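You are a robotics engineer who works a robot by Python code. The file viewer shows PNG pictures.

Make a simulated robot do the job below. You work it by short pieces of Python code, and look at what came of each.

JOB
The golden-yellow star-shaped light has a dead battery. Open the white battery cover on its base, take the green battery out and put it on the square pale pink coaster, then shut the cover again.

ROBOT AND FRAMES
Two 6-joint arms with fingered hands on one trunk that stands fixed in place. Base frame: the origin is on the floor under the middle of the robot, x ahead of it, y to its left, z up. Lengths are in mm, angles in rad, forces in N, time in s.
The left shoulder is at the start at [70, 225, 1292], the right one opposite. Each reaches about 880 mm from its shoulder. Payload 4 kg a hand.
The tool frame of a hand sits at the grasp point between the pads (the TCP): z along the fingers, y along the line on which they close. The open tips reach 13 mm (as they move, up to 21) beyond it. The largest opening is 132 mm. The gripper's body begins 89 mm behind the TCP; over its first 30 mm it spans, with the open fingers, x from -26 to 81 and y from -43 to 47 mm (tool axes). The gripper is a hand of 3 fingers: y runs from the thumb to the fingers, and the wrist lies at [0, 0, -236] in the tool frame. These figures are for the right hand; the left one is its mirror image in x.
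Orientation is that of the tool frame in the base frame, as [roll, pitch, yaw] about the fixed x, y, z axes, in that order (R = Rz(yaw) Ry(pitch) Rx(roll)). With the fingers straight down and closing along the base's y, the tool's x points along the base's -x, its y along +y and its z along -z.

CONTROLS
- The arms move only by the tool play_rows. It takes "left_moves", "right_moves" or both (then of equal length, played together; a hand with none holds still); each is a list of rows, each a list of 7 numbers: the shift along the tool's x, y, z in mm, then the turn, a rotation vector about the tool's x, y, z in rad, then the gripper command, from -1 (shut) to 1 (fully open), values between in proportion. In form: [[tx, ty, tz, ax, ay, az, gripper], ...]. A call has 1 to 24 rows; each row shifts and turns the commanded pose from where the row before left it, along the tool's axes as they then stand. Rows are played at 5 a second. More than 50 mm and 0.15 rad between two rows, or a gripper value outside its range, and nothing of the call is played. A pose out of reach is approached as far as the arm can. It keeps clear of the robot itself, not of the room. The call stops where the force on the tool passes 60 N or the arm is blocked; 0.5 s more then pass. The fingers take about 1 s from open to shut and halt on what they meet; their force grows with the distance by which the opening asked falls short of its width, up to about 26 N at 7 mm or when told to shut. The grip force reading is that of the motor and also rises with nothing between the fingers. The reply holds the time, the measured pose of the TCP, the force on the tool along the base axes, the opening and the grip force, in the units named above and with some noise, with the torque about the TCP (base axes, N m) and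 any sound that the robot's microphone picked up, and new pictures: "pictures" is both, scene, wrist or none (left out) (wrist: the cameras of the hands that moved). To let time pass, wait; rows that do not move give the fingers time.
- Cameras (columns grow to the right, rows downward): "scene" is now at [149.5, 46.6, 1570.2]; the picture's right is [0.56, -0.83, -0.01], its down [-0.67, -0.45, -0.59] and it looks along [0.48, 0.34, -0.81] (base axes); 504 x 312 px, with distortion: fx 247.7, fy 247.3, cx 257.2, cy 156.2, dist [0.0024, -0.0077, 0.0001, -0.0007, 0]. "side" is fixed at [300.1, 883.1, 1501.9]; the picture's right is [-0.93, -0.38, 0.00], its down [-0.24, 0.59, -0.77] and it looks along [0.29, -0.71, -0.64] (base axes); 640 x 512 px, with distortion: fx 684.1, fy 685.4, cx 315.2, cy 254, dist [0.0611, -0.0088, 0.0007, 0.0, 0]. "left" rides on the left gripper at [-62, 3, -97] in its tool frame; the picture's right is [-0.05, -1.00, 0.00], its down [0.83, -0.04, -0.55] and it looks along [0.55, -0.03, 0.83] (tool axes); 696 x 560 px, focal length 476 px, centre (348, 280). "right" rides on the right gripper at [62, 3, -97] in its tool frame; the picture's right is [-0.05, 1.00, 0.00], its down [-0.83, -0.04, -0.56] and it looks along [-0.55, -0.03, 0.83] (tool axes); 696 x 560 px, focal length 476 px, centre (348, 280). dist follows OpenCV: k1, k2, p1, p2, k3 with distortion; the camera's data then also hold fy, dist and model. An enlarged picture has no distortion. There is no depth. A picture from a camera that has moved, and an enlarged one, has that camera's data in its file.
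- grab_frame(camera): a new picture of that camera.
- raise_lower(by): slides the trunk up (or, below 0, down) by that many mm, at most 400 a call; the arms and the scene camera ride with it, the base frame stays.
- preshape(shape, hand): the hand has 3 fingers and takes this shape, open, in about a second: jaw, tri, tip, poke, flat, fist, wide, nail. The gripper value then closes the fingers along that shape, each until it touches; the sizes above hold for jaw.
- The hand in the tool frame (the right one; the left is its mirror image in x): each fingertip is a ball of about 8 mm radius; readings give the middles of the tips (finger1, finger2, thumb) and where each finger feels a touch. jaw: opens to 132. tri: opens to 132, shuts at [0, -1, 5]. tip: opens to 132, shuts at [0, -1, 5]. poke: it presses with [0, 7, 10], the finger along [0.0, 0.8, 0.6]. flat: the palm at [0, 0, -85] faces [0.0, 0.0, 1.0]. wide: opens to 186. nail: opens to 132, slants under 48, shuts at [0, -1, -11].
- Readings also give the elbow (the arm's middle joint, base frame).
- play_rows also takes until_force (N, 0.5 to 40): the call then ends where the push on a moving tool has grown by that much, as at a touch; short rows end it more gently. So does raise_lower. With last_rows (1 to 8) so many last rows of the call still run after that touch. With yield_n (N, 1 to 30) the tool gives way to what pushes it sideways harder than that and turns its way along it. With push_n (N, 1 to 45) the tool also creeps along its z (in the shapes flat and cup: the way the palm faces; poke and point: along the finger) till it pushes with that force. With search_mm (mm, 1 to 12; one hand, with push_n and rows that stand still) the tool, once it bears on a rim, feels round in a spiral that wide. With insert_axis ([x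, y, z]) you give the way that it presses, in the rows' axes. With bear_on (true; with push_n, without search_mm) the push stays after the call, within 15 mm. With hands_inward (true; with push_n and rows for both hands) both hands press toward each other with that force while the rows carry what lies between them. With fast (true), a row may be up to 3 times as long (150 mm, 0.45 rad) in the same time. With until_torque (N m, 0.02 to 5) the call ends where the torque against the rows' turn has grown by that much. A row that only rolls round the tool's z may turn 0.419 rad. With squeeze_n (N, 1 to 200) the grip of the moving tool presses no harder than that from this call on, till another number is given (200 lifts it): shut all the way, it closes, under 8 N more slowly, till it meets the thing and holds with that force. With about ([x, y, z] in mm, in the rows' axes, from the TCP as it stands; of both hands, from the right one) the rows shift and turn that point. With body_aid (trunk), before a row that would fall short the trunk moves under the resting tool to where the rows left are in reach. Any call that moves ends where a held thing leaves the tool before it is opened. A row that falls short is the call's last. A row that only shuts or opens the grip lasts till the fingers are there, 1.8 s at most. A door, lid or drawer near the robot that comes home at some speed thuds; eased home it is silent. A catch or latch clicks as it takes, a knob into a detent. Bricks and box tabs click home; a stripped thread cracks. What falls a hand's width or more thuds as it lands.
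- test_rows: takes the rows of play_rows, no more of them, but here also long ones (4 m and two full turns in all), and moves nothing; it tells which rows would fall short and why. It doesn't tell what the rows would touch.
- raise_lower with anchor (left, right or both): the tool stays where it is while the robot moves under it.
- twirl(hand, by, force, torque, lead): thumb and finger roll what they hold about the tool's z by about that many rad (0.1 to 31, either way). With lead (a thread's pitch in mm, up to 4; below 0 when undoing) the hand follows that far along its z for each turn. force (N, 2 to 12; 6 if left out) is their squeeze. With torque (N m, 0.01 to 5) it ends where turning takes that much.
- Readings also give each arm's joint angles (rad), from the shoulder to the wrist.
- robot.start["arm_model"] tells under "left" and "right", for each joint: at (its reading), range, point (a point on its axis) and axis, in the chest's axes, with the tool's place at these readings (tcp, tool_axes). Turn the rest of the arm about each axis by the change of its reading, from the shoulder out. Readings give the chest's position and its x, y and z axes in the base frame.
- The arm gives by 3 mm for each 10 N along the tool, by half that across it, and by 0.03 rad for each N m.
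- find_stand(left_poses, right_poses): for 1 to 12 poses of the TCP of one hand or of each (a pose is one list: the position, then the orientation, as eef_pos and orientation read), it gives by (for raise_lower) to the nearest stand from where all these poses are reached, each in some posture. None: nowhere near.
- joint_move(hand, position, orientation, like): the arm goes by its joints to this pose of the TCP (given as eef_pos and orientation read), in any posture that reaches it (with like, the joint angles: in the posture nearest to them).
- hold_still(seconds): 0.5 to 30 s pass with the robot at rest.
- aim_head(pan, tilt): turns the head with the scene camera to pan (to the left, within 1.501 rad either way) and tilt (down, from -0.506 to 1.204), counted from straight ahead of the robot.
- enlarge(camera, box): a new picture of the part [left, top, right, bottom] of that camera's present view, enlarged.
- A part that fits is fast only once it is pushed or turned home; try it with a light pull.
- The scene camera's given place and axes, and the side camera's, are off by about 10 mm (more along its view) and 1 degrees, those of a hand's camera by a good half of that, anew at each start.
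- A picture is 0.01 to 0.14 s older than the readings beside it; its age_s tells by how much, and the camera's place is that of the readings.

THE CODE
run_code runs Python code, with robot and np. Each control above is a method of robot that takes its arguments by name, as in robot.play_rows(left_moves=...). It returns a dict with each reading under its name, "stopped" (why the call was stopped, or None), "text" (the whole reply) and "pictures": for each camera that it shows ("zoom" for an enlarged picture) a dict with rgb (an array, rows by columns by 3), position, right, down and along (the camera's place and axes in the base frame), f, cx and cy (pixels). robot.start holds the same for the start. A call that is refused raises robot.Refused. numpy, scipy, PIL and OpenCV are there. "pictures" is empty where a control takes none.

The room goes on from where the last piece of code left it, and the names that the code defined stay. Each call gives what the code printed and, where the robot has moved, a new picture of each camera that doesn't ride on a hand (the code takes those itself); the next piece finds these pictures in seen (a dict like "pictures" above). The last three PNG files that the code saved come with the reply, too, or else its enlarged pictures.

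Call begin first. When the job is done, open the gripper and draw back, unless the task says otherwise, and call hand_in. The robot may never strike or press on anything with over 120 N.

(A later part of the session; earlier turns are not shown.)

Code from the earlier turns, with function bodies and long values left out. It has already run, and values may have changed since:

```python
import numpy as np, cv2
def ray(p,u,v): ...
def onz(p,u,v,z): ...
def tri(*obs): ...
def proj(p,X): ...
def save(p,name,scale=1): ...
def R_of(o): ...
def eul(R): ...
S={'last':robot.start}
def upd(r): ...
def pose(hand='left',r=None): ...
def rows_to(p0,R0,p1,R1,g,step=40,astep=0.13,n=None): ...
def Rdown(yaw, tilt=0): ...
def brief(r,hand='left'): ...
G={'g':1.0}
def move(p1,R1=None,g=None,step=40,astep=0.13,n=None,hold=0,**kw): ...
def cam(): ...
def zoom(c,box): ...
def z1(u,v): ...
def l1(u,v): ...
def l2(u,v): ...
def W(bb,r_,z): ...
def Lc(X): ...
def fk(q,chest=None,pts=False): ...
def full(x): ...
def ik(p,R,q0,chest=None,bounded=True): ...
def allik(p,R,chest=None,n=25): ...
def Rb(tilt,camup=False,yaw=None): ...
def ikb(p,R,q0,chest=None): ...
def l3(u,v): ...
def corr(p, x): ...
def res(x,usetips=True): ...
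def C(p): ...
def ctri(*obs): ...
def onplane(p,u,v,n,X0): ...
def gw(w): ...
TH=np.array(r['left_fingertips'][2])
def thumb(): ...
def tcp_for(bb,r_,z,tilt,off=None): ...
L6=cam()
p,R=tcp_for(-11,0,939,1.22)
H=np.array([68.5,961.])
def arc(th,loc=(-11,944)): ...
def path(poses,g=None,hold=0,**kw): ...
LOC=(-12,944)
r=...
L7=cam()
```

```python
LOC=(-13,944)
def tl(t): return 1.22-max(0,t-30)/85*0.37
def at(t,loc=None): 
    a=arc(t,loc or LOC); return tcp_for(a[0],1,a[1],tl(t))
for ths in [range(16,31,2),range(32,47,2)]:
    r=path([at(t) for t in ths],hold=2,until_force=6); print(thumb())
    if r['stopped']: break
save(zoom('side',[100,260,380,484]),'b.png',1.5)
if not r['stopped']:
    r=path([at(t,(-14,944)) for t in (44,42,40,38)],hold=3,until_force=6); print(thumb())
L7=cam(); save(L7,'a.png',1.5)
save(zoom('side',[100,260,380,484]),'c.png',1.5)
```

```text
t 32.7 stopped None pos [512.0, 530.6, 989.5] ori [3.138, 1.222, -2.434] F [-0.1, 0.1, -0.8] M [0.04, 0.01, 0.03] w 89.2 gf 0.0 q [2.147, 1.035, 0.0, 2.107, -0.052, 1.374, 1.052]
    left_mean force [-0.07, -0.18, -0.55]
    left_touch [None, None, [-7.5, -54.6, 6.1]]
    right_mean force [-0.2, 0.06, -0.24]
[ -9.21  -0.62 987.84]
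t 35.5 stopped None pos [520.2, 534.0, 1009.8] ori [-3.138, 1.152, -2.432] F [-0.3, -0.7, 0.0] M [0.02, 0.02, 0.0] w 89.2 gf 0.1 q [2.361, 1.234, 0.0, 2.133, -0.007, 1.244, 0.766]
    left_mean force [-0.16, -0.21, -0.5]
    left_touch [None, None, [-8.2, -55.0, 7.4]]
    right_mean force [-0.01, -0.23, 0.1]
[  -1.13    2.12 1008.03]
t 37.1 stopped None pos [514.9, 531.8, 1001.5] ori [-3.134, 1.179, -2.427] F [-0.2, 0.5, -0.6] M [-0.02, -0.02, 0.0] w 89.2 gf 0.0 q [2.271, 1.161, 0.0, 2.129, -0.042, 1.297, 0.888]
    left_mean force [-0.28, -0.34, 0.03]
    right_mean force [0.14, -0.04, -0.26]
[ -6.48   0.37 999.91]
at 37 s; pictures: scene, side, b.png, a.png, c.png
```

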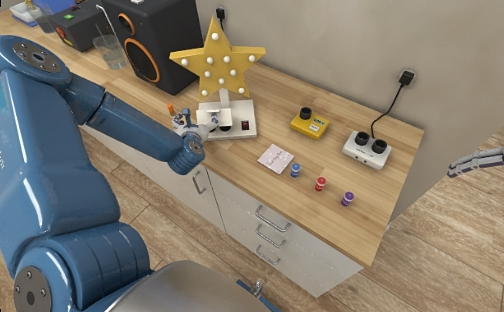

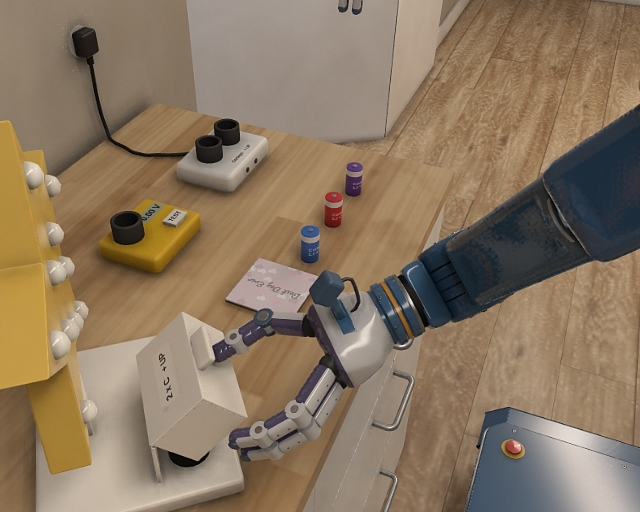

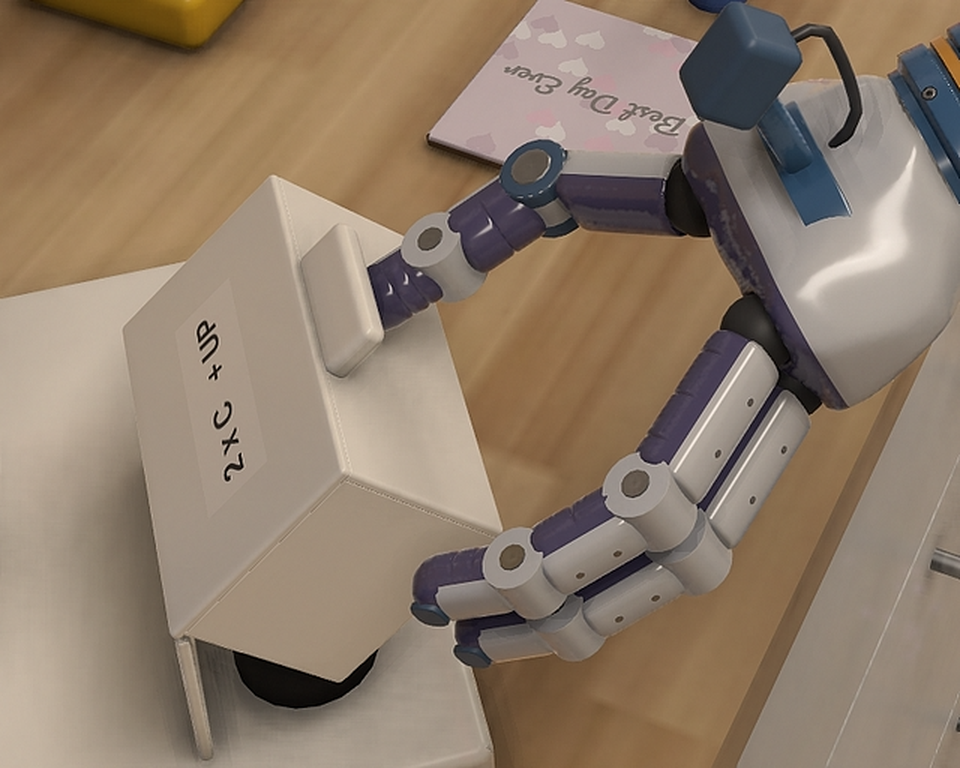

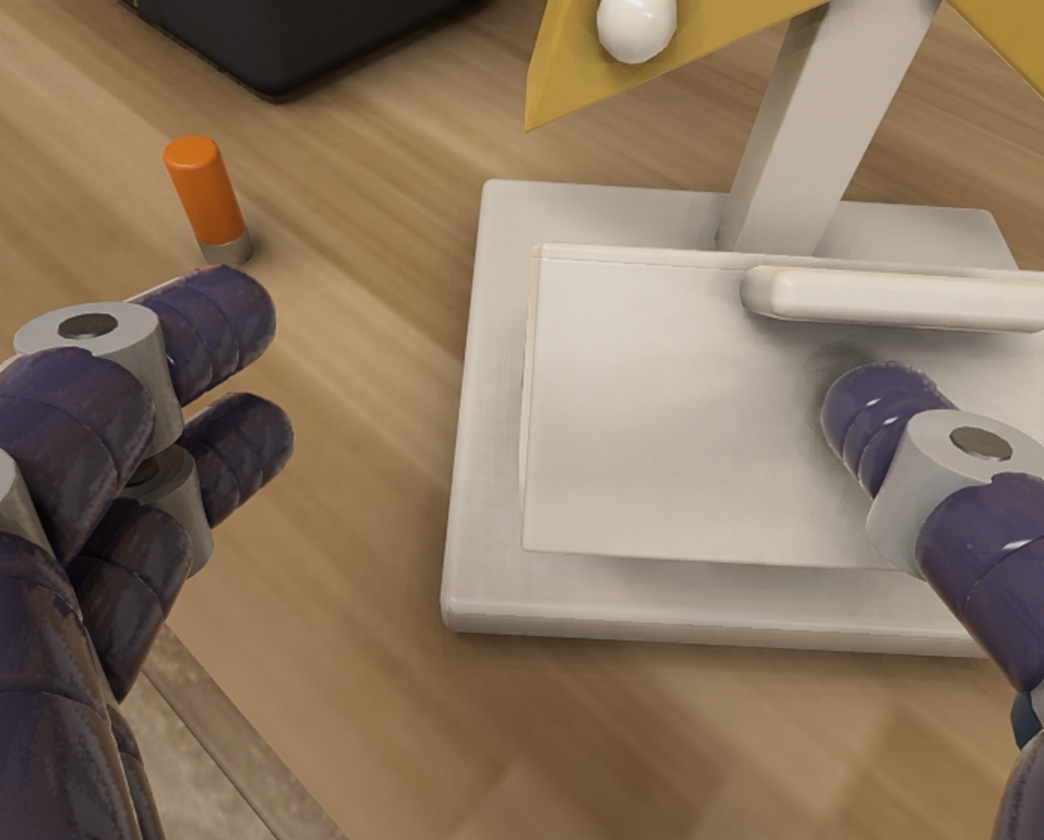

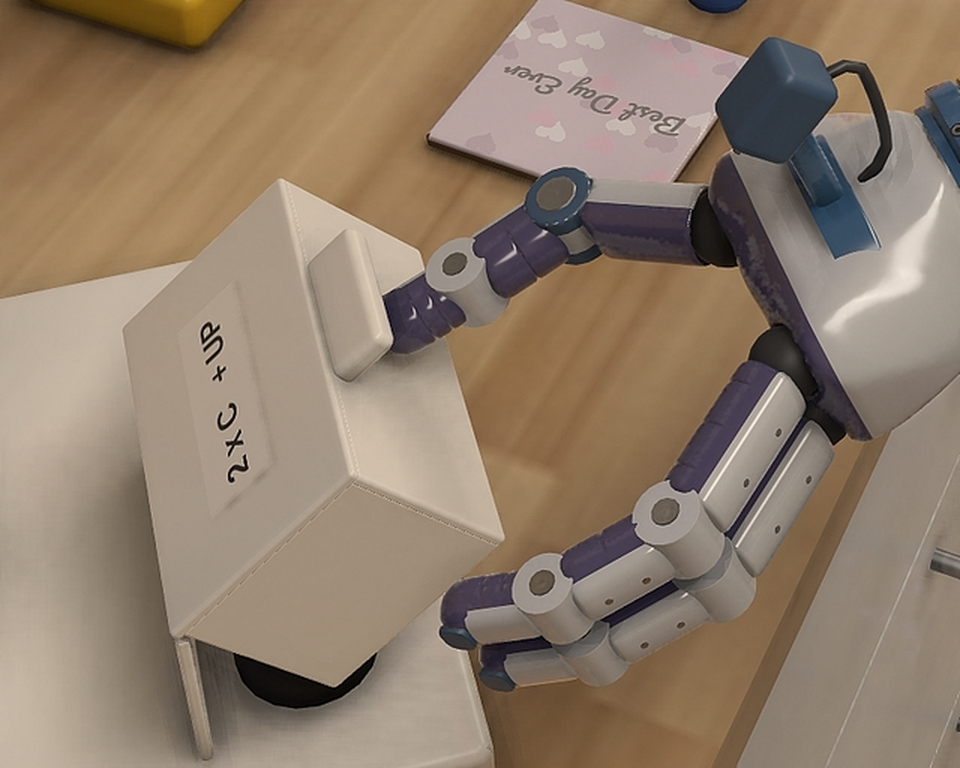

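```python
def tl(t): return 1.22-max(0,t-30)/80*0.22
LOC=(-12,944)
for ths in [range(42,67,3),range(69,91,3)]:
    r=path([at(t) for t in ths],hold=2,until_force=4); print(thumb())
    if r['stopped']: break
L7=cam(); save(L7,'a.png',1.5)
save(zoom('side',[20,240,360,512]),'c.png',1.5)
```

```text
t 39.5 stopped stopped in row 9 (left hand): the force on the tool changed by as much as was asked; the commanded pose now lies on the row's line, as far along as the tool got pos [532.4, 542.9, 1024.8] ori [-3.138, 1.138, -2.439] F [-1.8, -1.3, 1.5] M [-0.1, -0.04, -0.11] w 89.2 gf 0.1 q [2.454, 1.293, 0.0, 2.107, 0.037, 1.18, 0.646]
    left_touch [None, None, [4.5, -60.9, 13.0]]
[  13.86    4.67 1023.48]
at 39 s; pictures: scene, side, a.png, c.png
```

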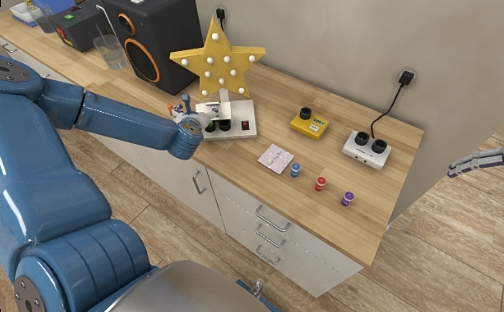

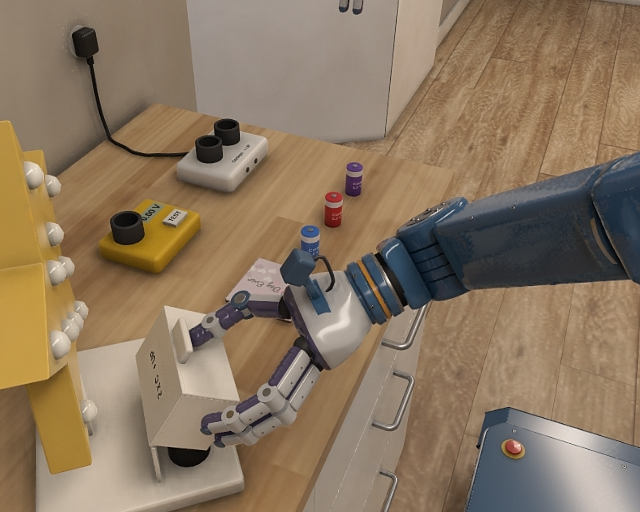

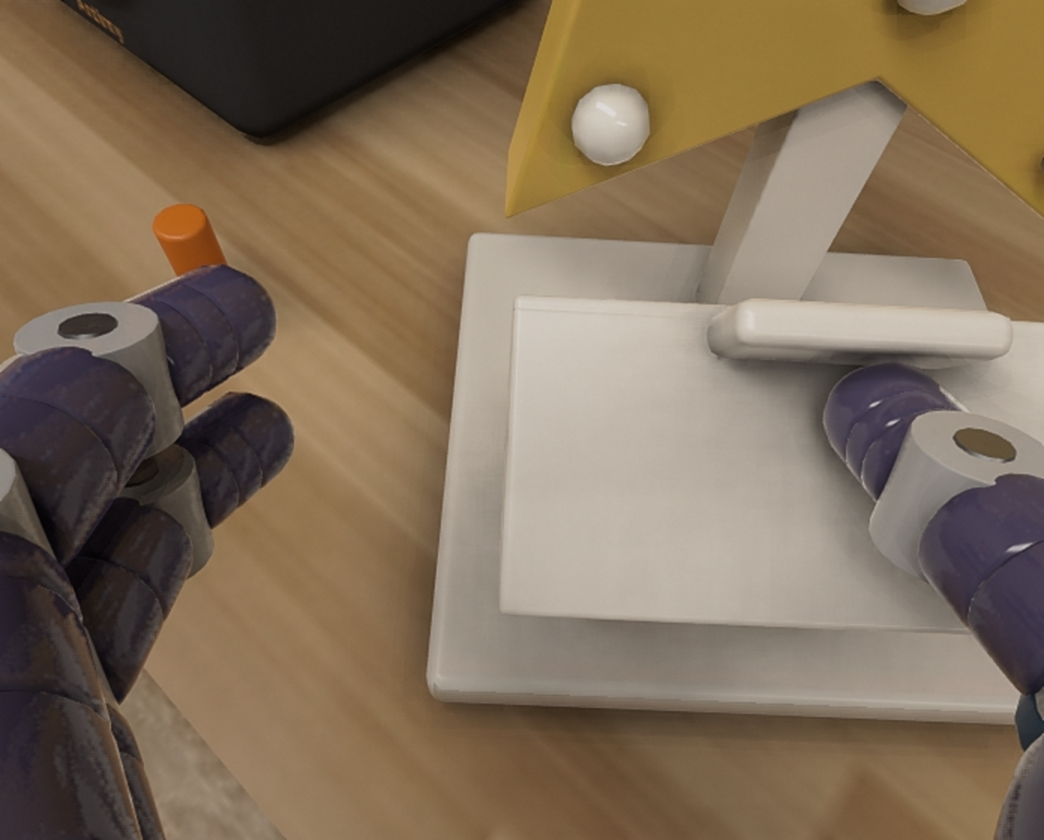

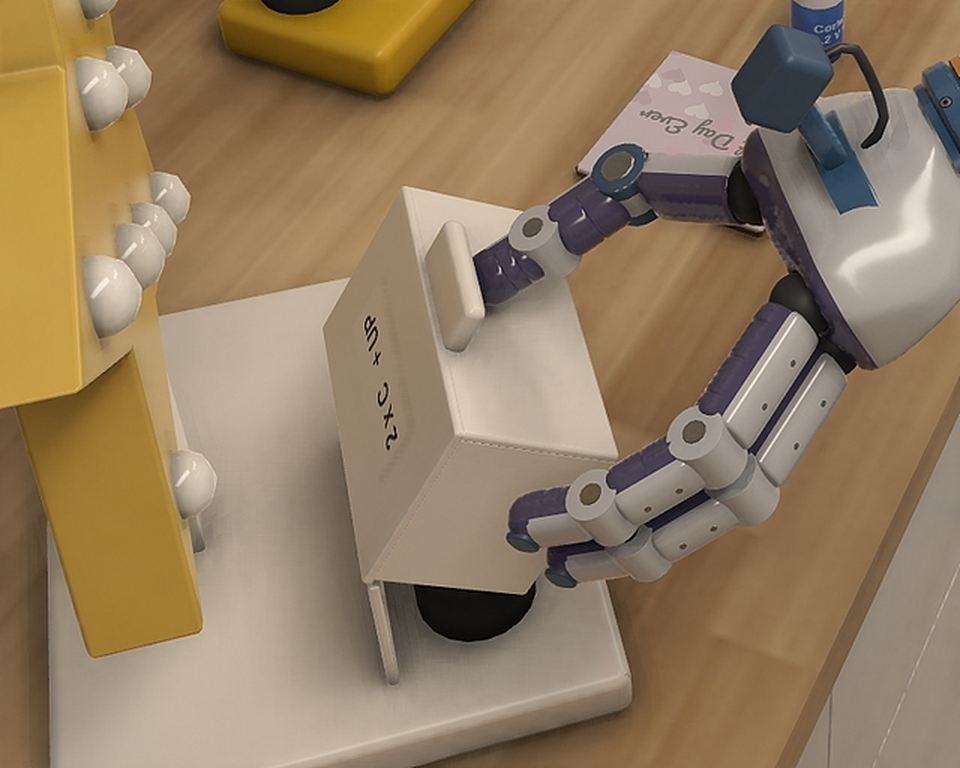

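```python
LOC=(-14,944)
for ths in [range(60,76,3),range(78,91,3)]:
    r=path([at(t) for t in ths],hold=2,until_force=4); print(thumb())
    if r['stopped']: break
L7=cam(); save(L7,'a.png',1.5)
save(zoom('side',[20,240,360,512]),'c.png',1.5)
```

```text
t 41.2 stopped stopped in row 6 (left hand): the force on the tool changed by as much as was asked; the commanded pose now lies on the row's line, as far along as the tool got pos [538.7, 550.5, 1032.1] ori [3.134, 1.106, -2.429] F [-0.3, -2.1, 3.4] M [-0.11, -0.16, -0.13] w 89.7 gf 0.1 q [2.525, 1.326, 0.0, 2.087, 0.117, 1.141, 0.548]
    left_touch [None, None, [4.0, -60.2, 12.9]]
[  24.27    1.77 1030.35]
at 41 s; pictures: scene, side, a.png, c.png
```

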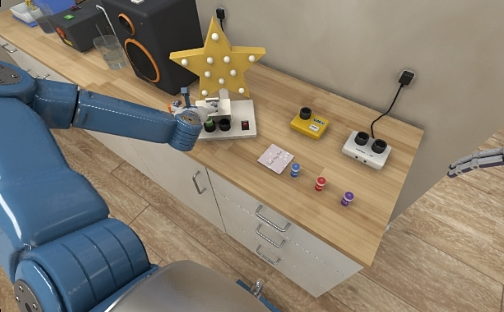

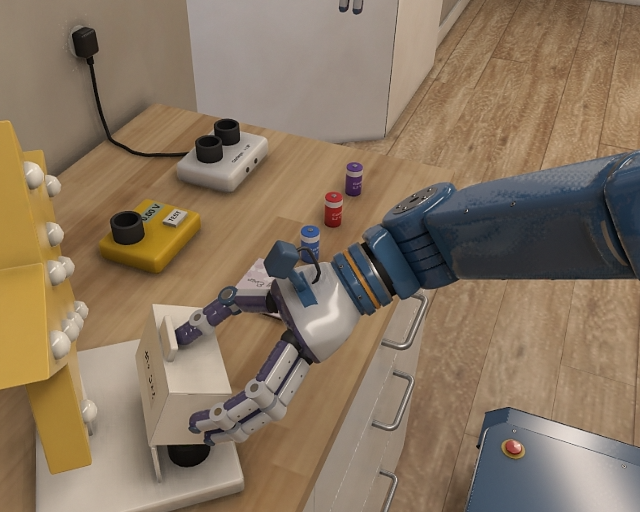

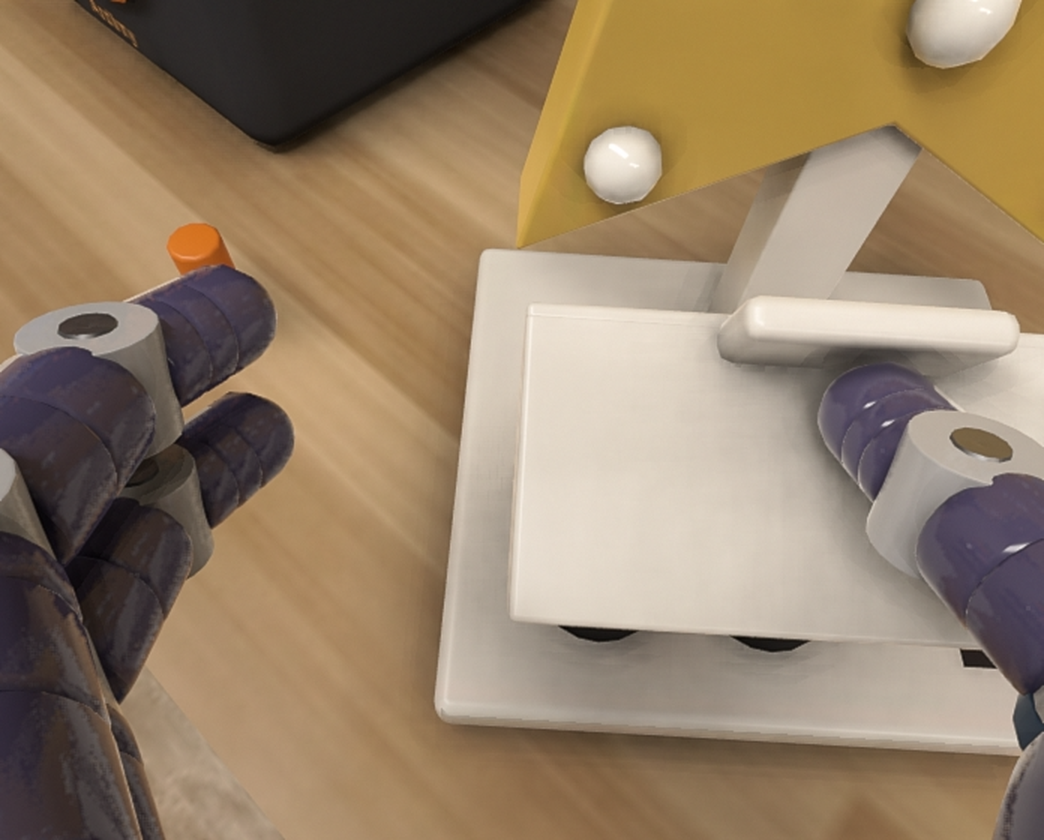

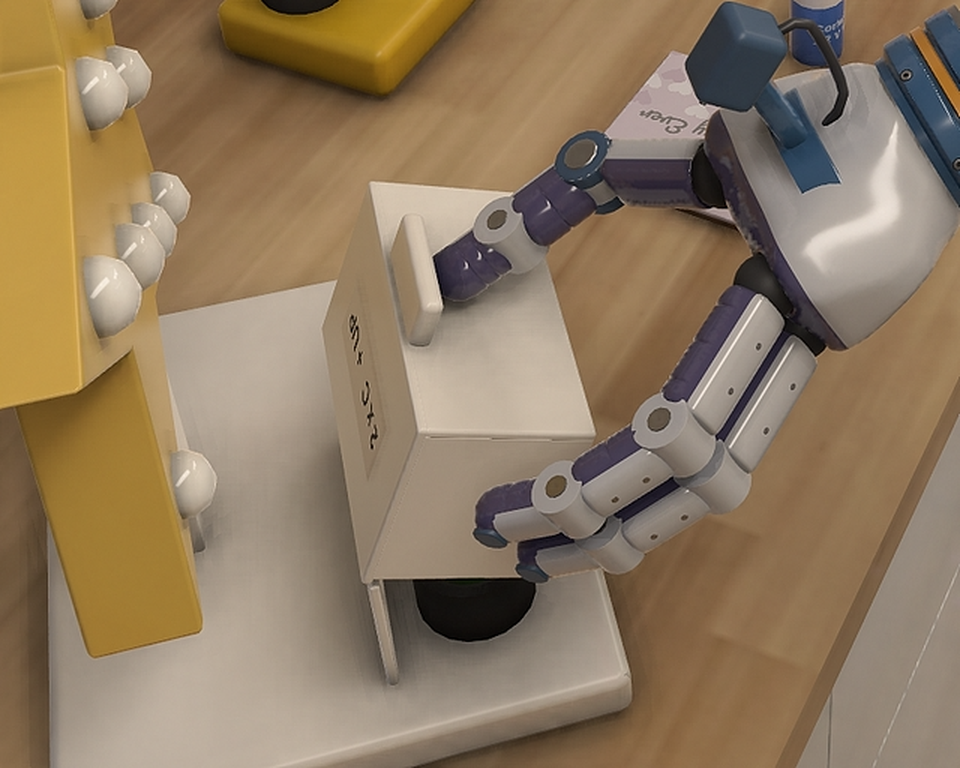

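```python
LOC=(-16,944)
for ths in [range(69,82,3),range(84,94,3)]:
    r=path([at(t) for t in ths],hold=3,until_force=4); print(thumb())
    if r['stopped']: break
L7=cam(); save(L7,'a.png',1.5)
save(zoom('side',[20,240,360,512]),'c.png',1.5)
```

```text
t 43.6 stopped None pos [548.6, 562.5, 1042.3] ori [3.122, 1.076, -2.453] F [-0.3, 0.1, -1.3] M [0.0, -0.02, -0.03] w 89.5 gf 0.1 q [2.653, 1.442, 0.0, 2.051, 0.183, 1.087, 0.335]
    left_mean force [-0.08, -0.16, 0.04]
    right_mean force [0.18, 0.07, 0.3]
[  38.8    -0.92 1040.12]
t 45.2 stopped None pos [563.2, 571.9, 1050.2] ori [3.14, 1.046, -2.446] F [-1.5, -0.8, -0.7] M [0.0, 0.03, -0.11] w 89.5 gf 0.1 q [2.658, 1.372, 0.0, 1.993, 0.272, 1.004, 0.337]
    left_mean force [-0.81, -0.81, -0.23]
    left_touch [None, None, [-4.6, -59.7, 12.7]]
    right_mean force [-0.38, -0.13, -0.13]
[  55.48    1.42 1048.38]
at 45 s; pictures: scene, side, a.png, c.png
```

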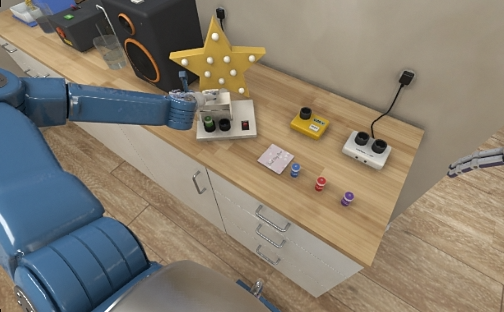

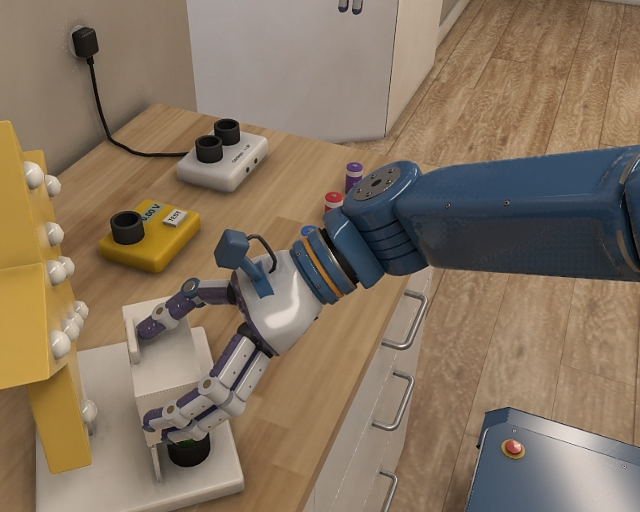

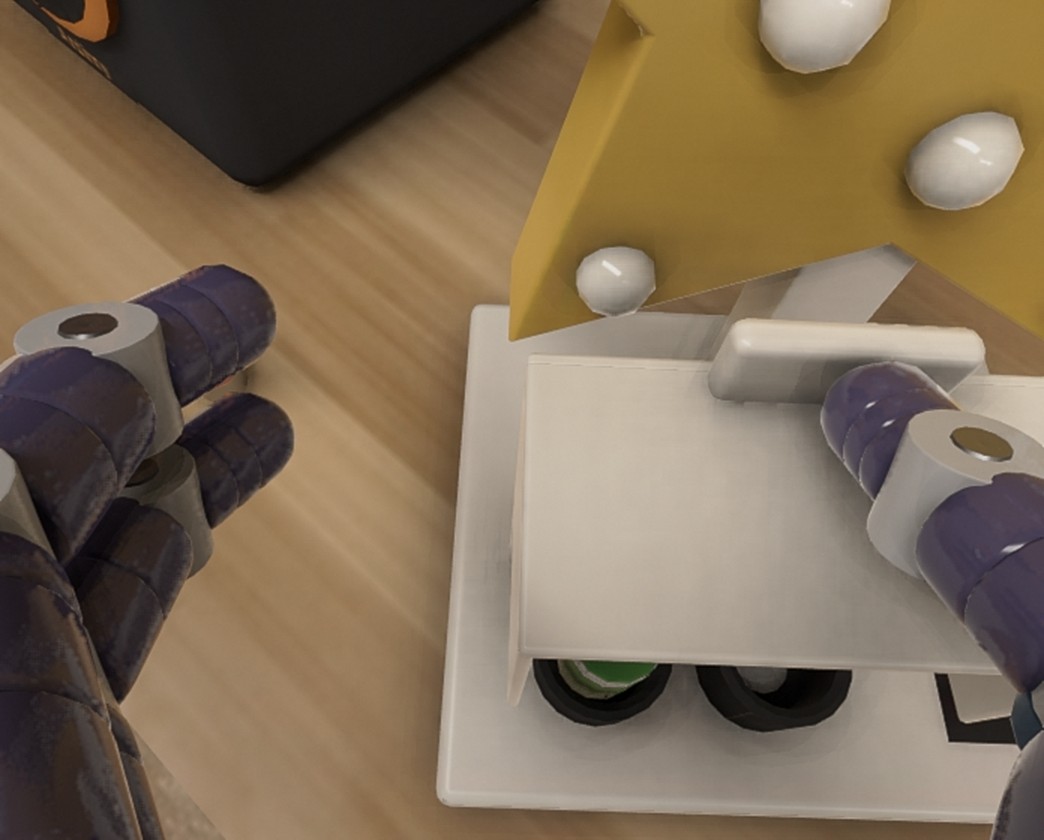

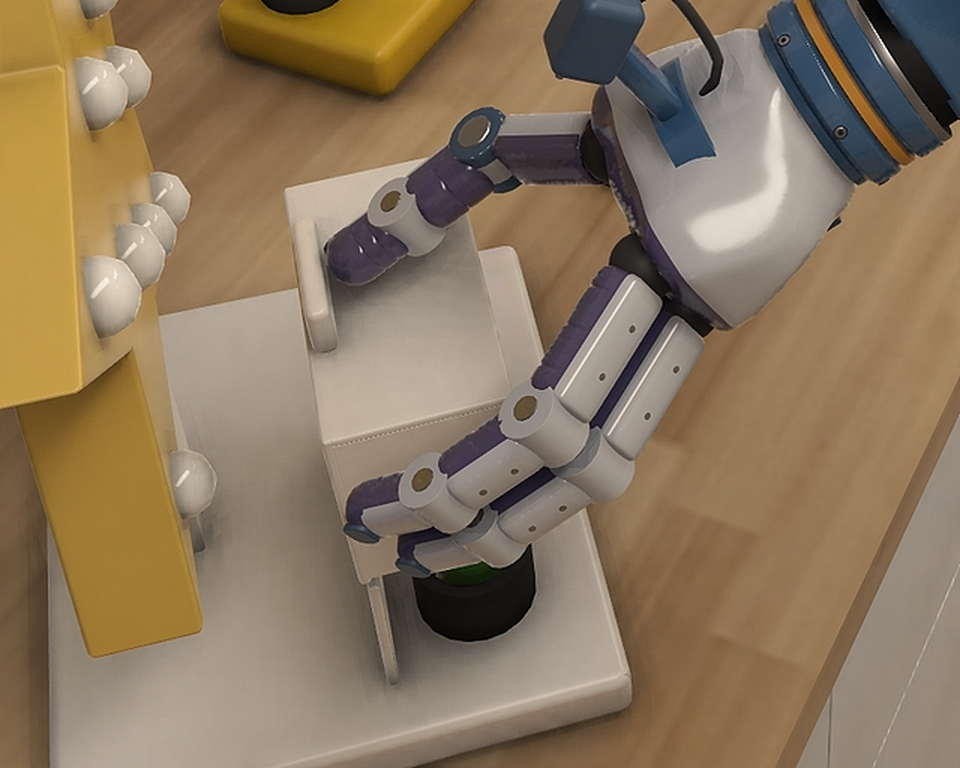

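```python
LOC=(-15,944)
for ths in [(94.5,96,97.5,99,100.5),(102,103.5,105,106.5,108)]:
    r=path([at(t) for t in ths],hold=3,until_force=2.5); print(thumb())
    if r['stopped']: break
L7=cam(); save(L7,'a.png',1.5)
save(zoom('side',[20,240,360,512]),'c.png',1.5)
```

```text
t 46.2 stopped stopped in row 2 (left hand): the force on the tool changed by as much as was asked; the commanded pose now lies on the row's line, as far along as the tool got pos [563.3, 571.5, 1047.6] ori [-3.134, 1.043, -2.436] F [-1.4, -0.8, -0.9] M [-0.02, 0.01, -0.07] w 89.8 gf 0.0 q [2.632, 1.337, 0.0, 1.99, 0.272, 0.997, 0.384]
    left_touch [None, None, [-4.9, -60.0, 13.0]]
[  55.4     1.79 1046.02]
at 46 s; pictures: scene, side, a.png, c.png
```

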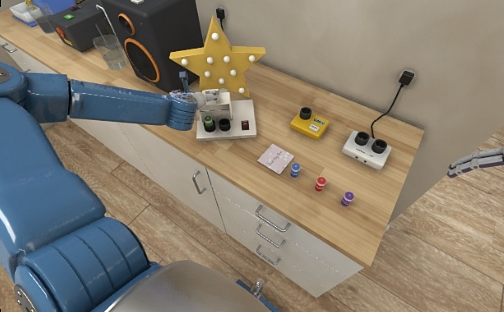

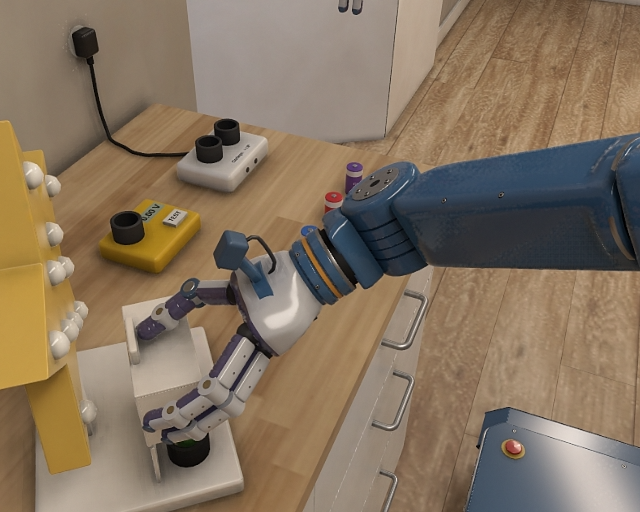

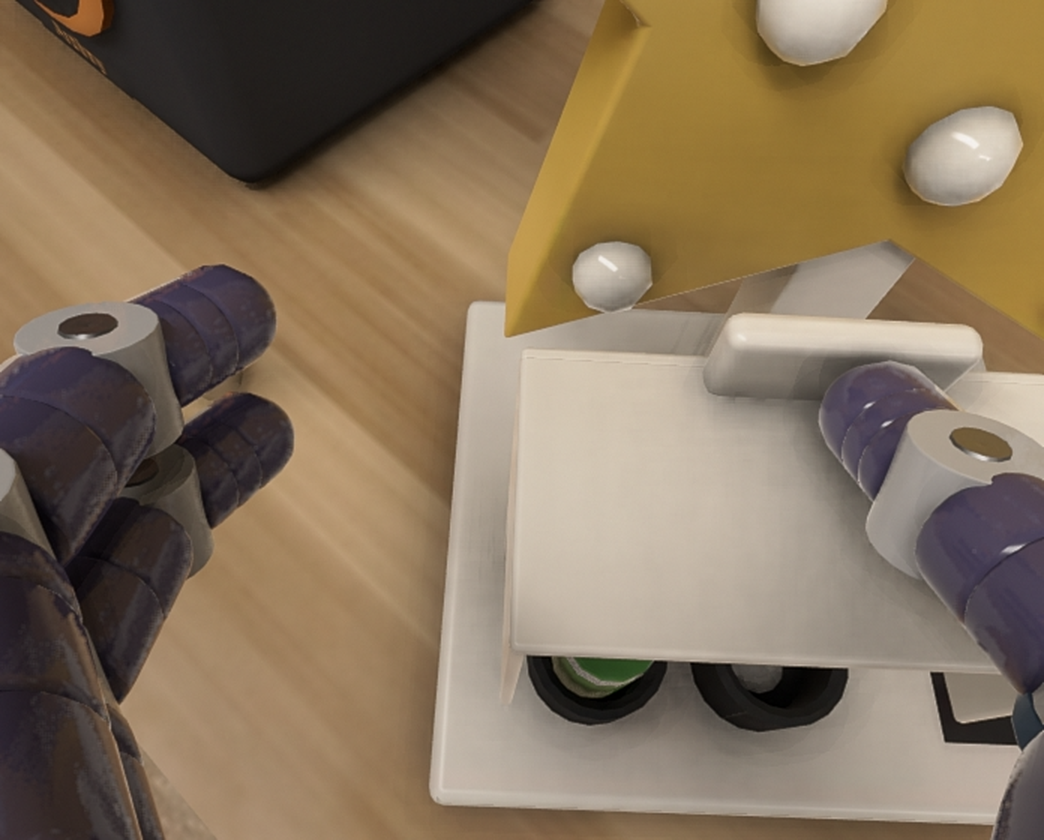

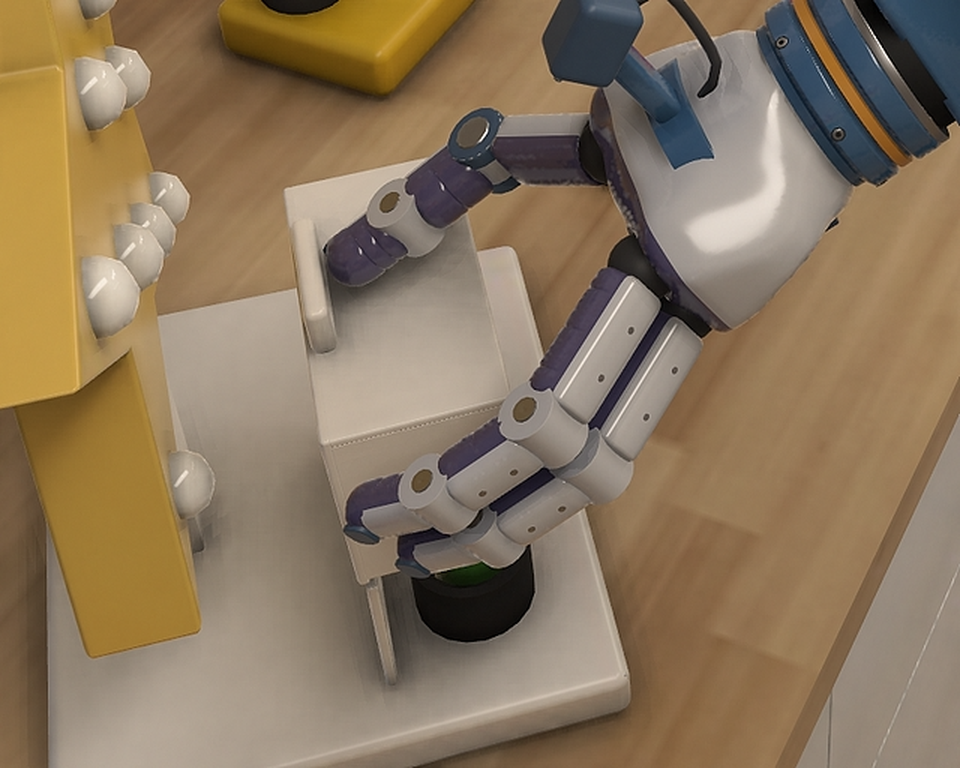

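```python
r=path([tcp_for(50,1,1050,1.04),tcp_for(40,1,1058,1.04),tcp_for(10,1,1064,1.04),tcp_for(-30,1,1064,1.08),tcp_for(-60,1,1050,1.12)],hold=1)
move(W(-65,-25,975),Rb(1.22,True),step=20,hold=3)
L8=cam(); save(L8,'a.png',1.5)
zd4=zoom('side',[90,290,290,490]); save(zd4,'c.png',1.5)
zs4=zoom('scene',[185,80,269,150]); save(zs4,'b.png',2)
```

```text
t 49.2 stopped None pos [540.9, 545.1, 1067.8] ori [3.077, 1.056, -2.458] F [-0.8, 1.0, 2.8] M [-0.18, 0.15, -0.11] w 89.9 gf 0.0 q [2.773, 1.487, 0.0, 2.135, 0.288, 1.223, 0.201]
t 52.1 stopped None pos [484.0, 475.5, 975.8] ori [-3.047, 1.193, -2.389] F [0.1, -0.5, 0.1] M [-0.04, 0.01, 0.03] w 89.9 gf 0.1 q [2.033, 0.897, 0.0, 2.238, -0.049, 1.531, 1.22]
at 52 s; pictures: scene, side, a.png, c.png, b.png
```

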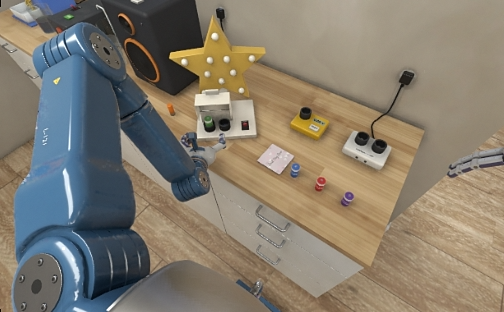

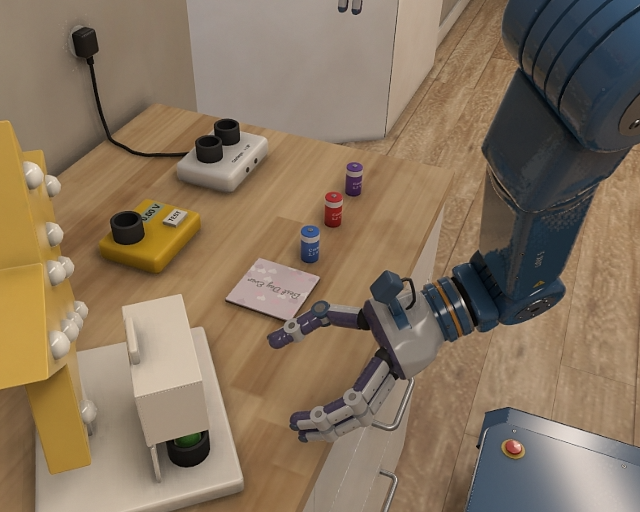

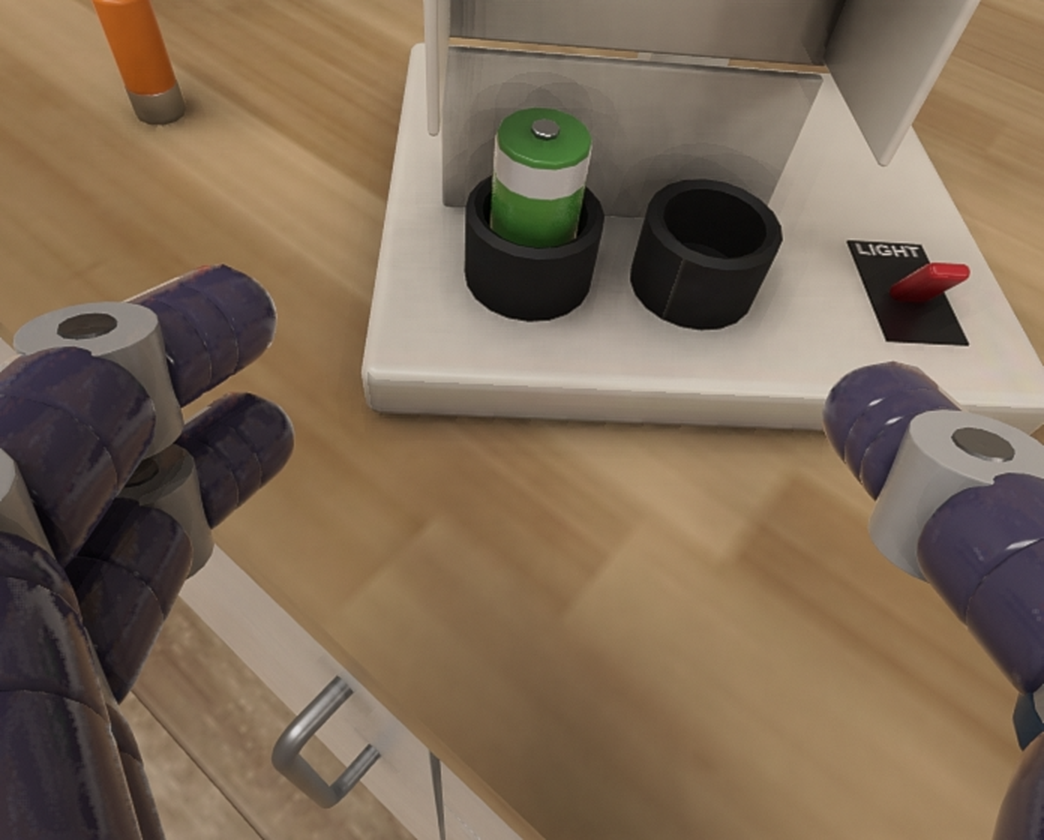

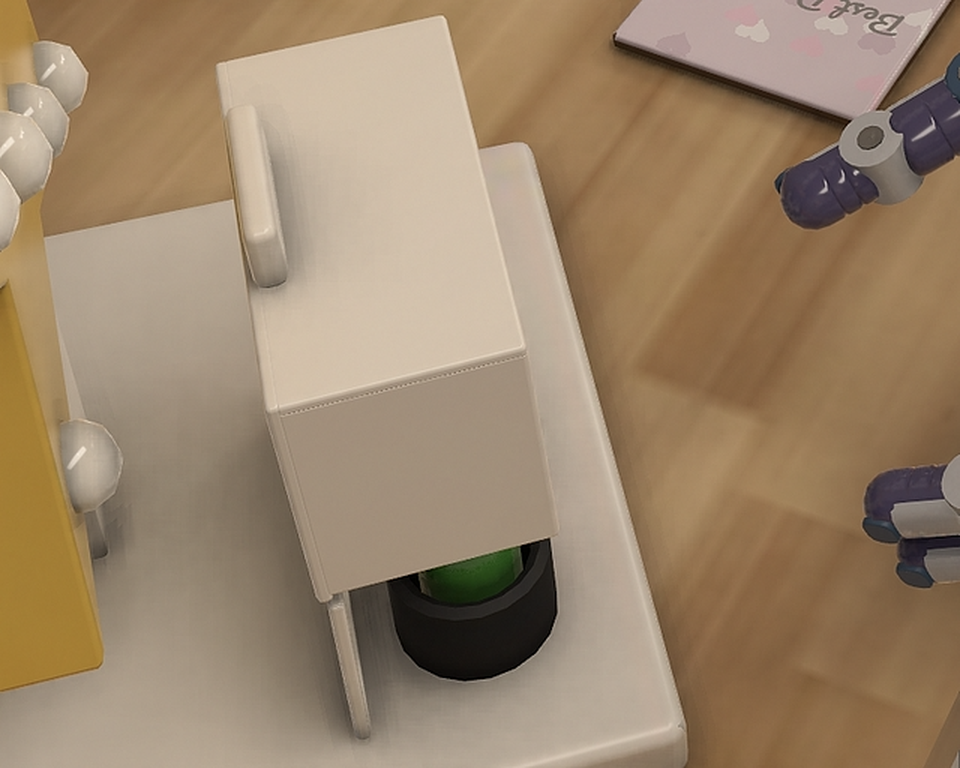

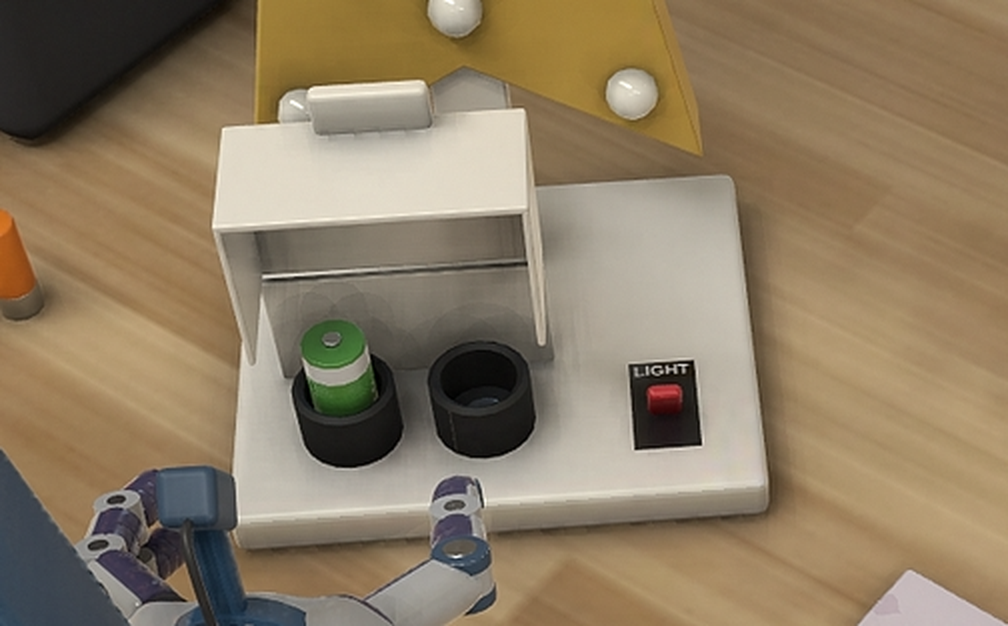

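```python
Z8=zoom('left',[260,0,560,241]); save(Z8,'a.png',1.5)
move(W(-60,50,990),Rb(1.3,True),step=15,hold=3)
L9=cam(); save(L9,'b.png',1.5)
move(W(-50,-60,975),Rb(1.45,True),step=15,hold=3)
L10=cam(); save(L10,'c.png',1.5)
```

```text
t 54.6 stopped None pos [541.7, 421.7, 989.1] ori [-3.136, 1.298, -2.438] F [0.3, -0.8, -1.6] M [0.03, -0.02, 0.05] w 89.9 gf 0.1 q [1.941, 0.274, 0.0, 2.121, 0.45, 1.529, 1.58]
t 56.9 stopped None pos [480.6, 510.5, 974.1] ori [3.133, 1.458, -2.438] F [0.5, 0.5, 1.0] M [0.03, -0.01, 0.02] w 89.9 gf 0.1 q [1.784, 0.728, 0.0, 2.063, 0.007, 1.803, 1.443]
at 57 s; pictures: scene, side, a.png, b.png, c.png
```

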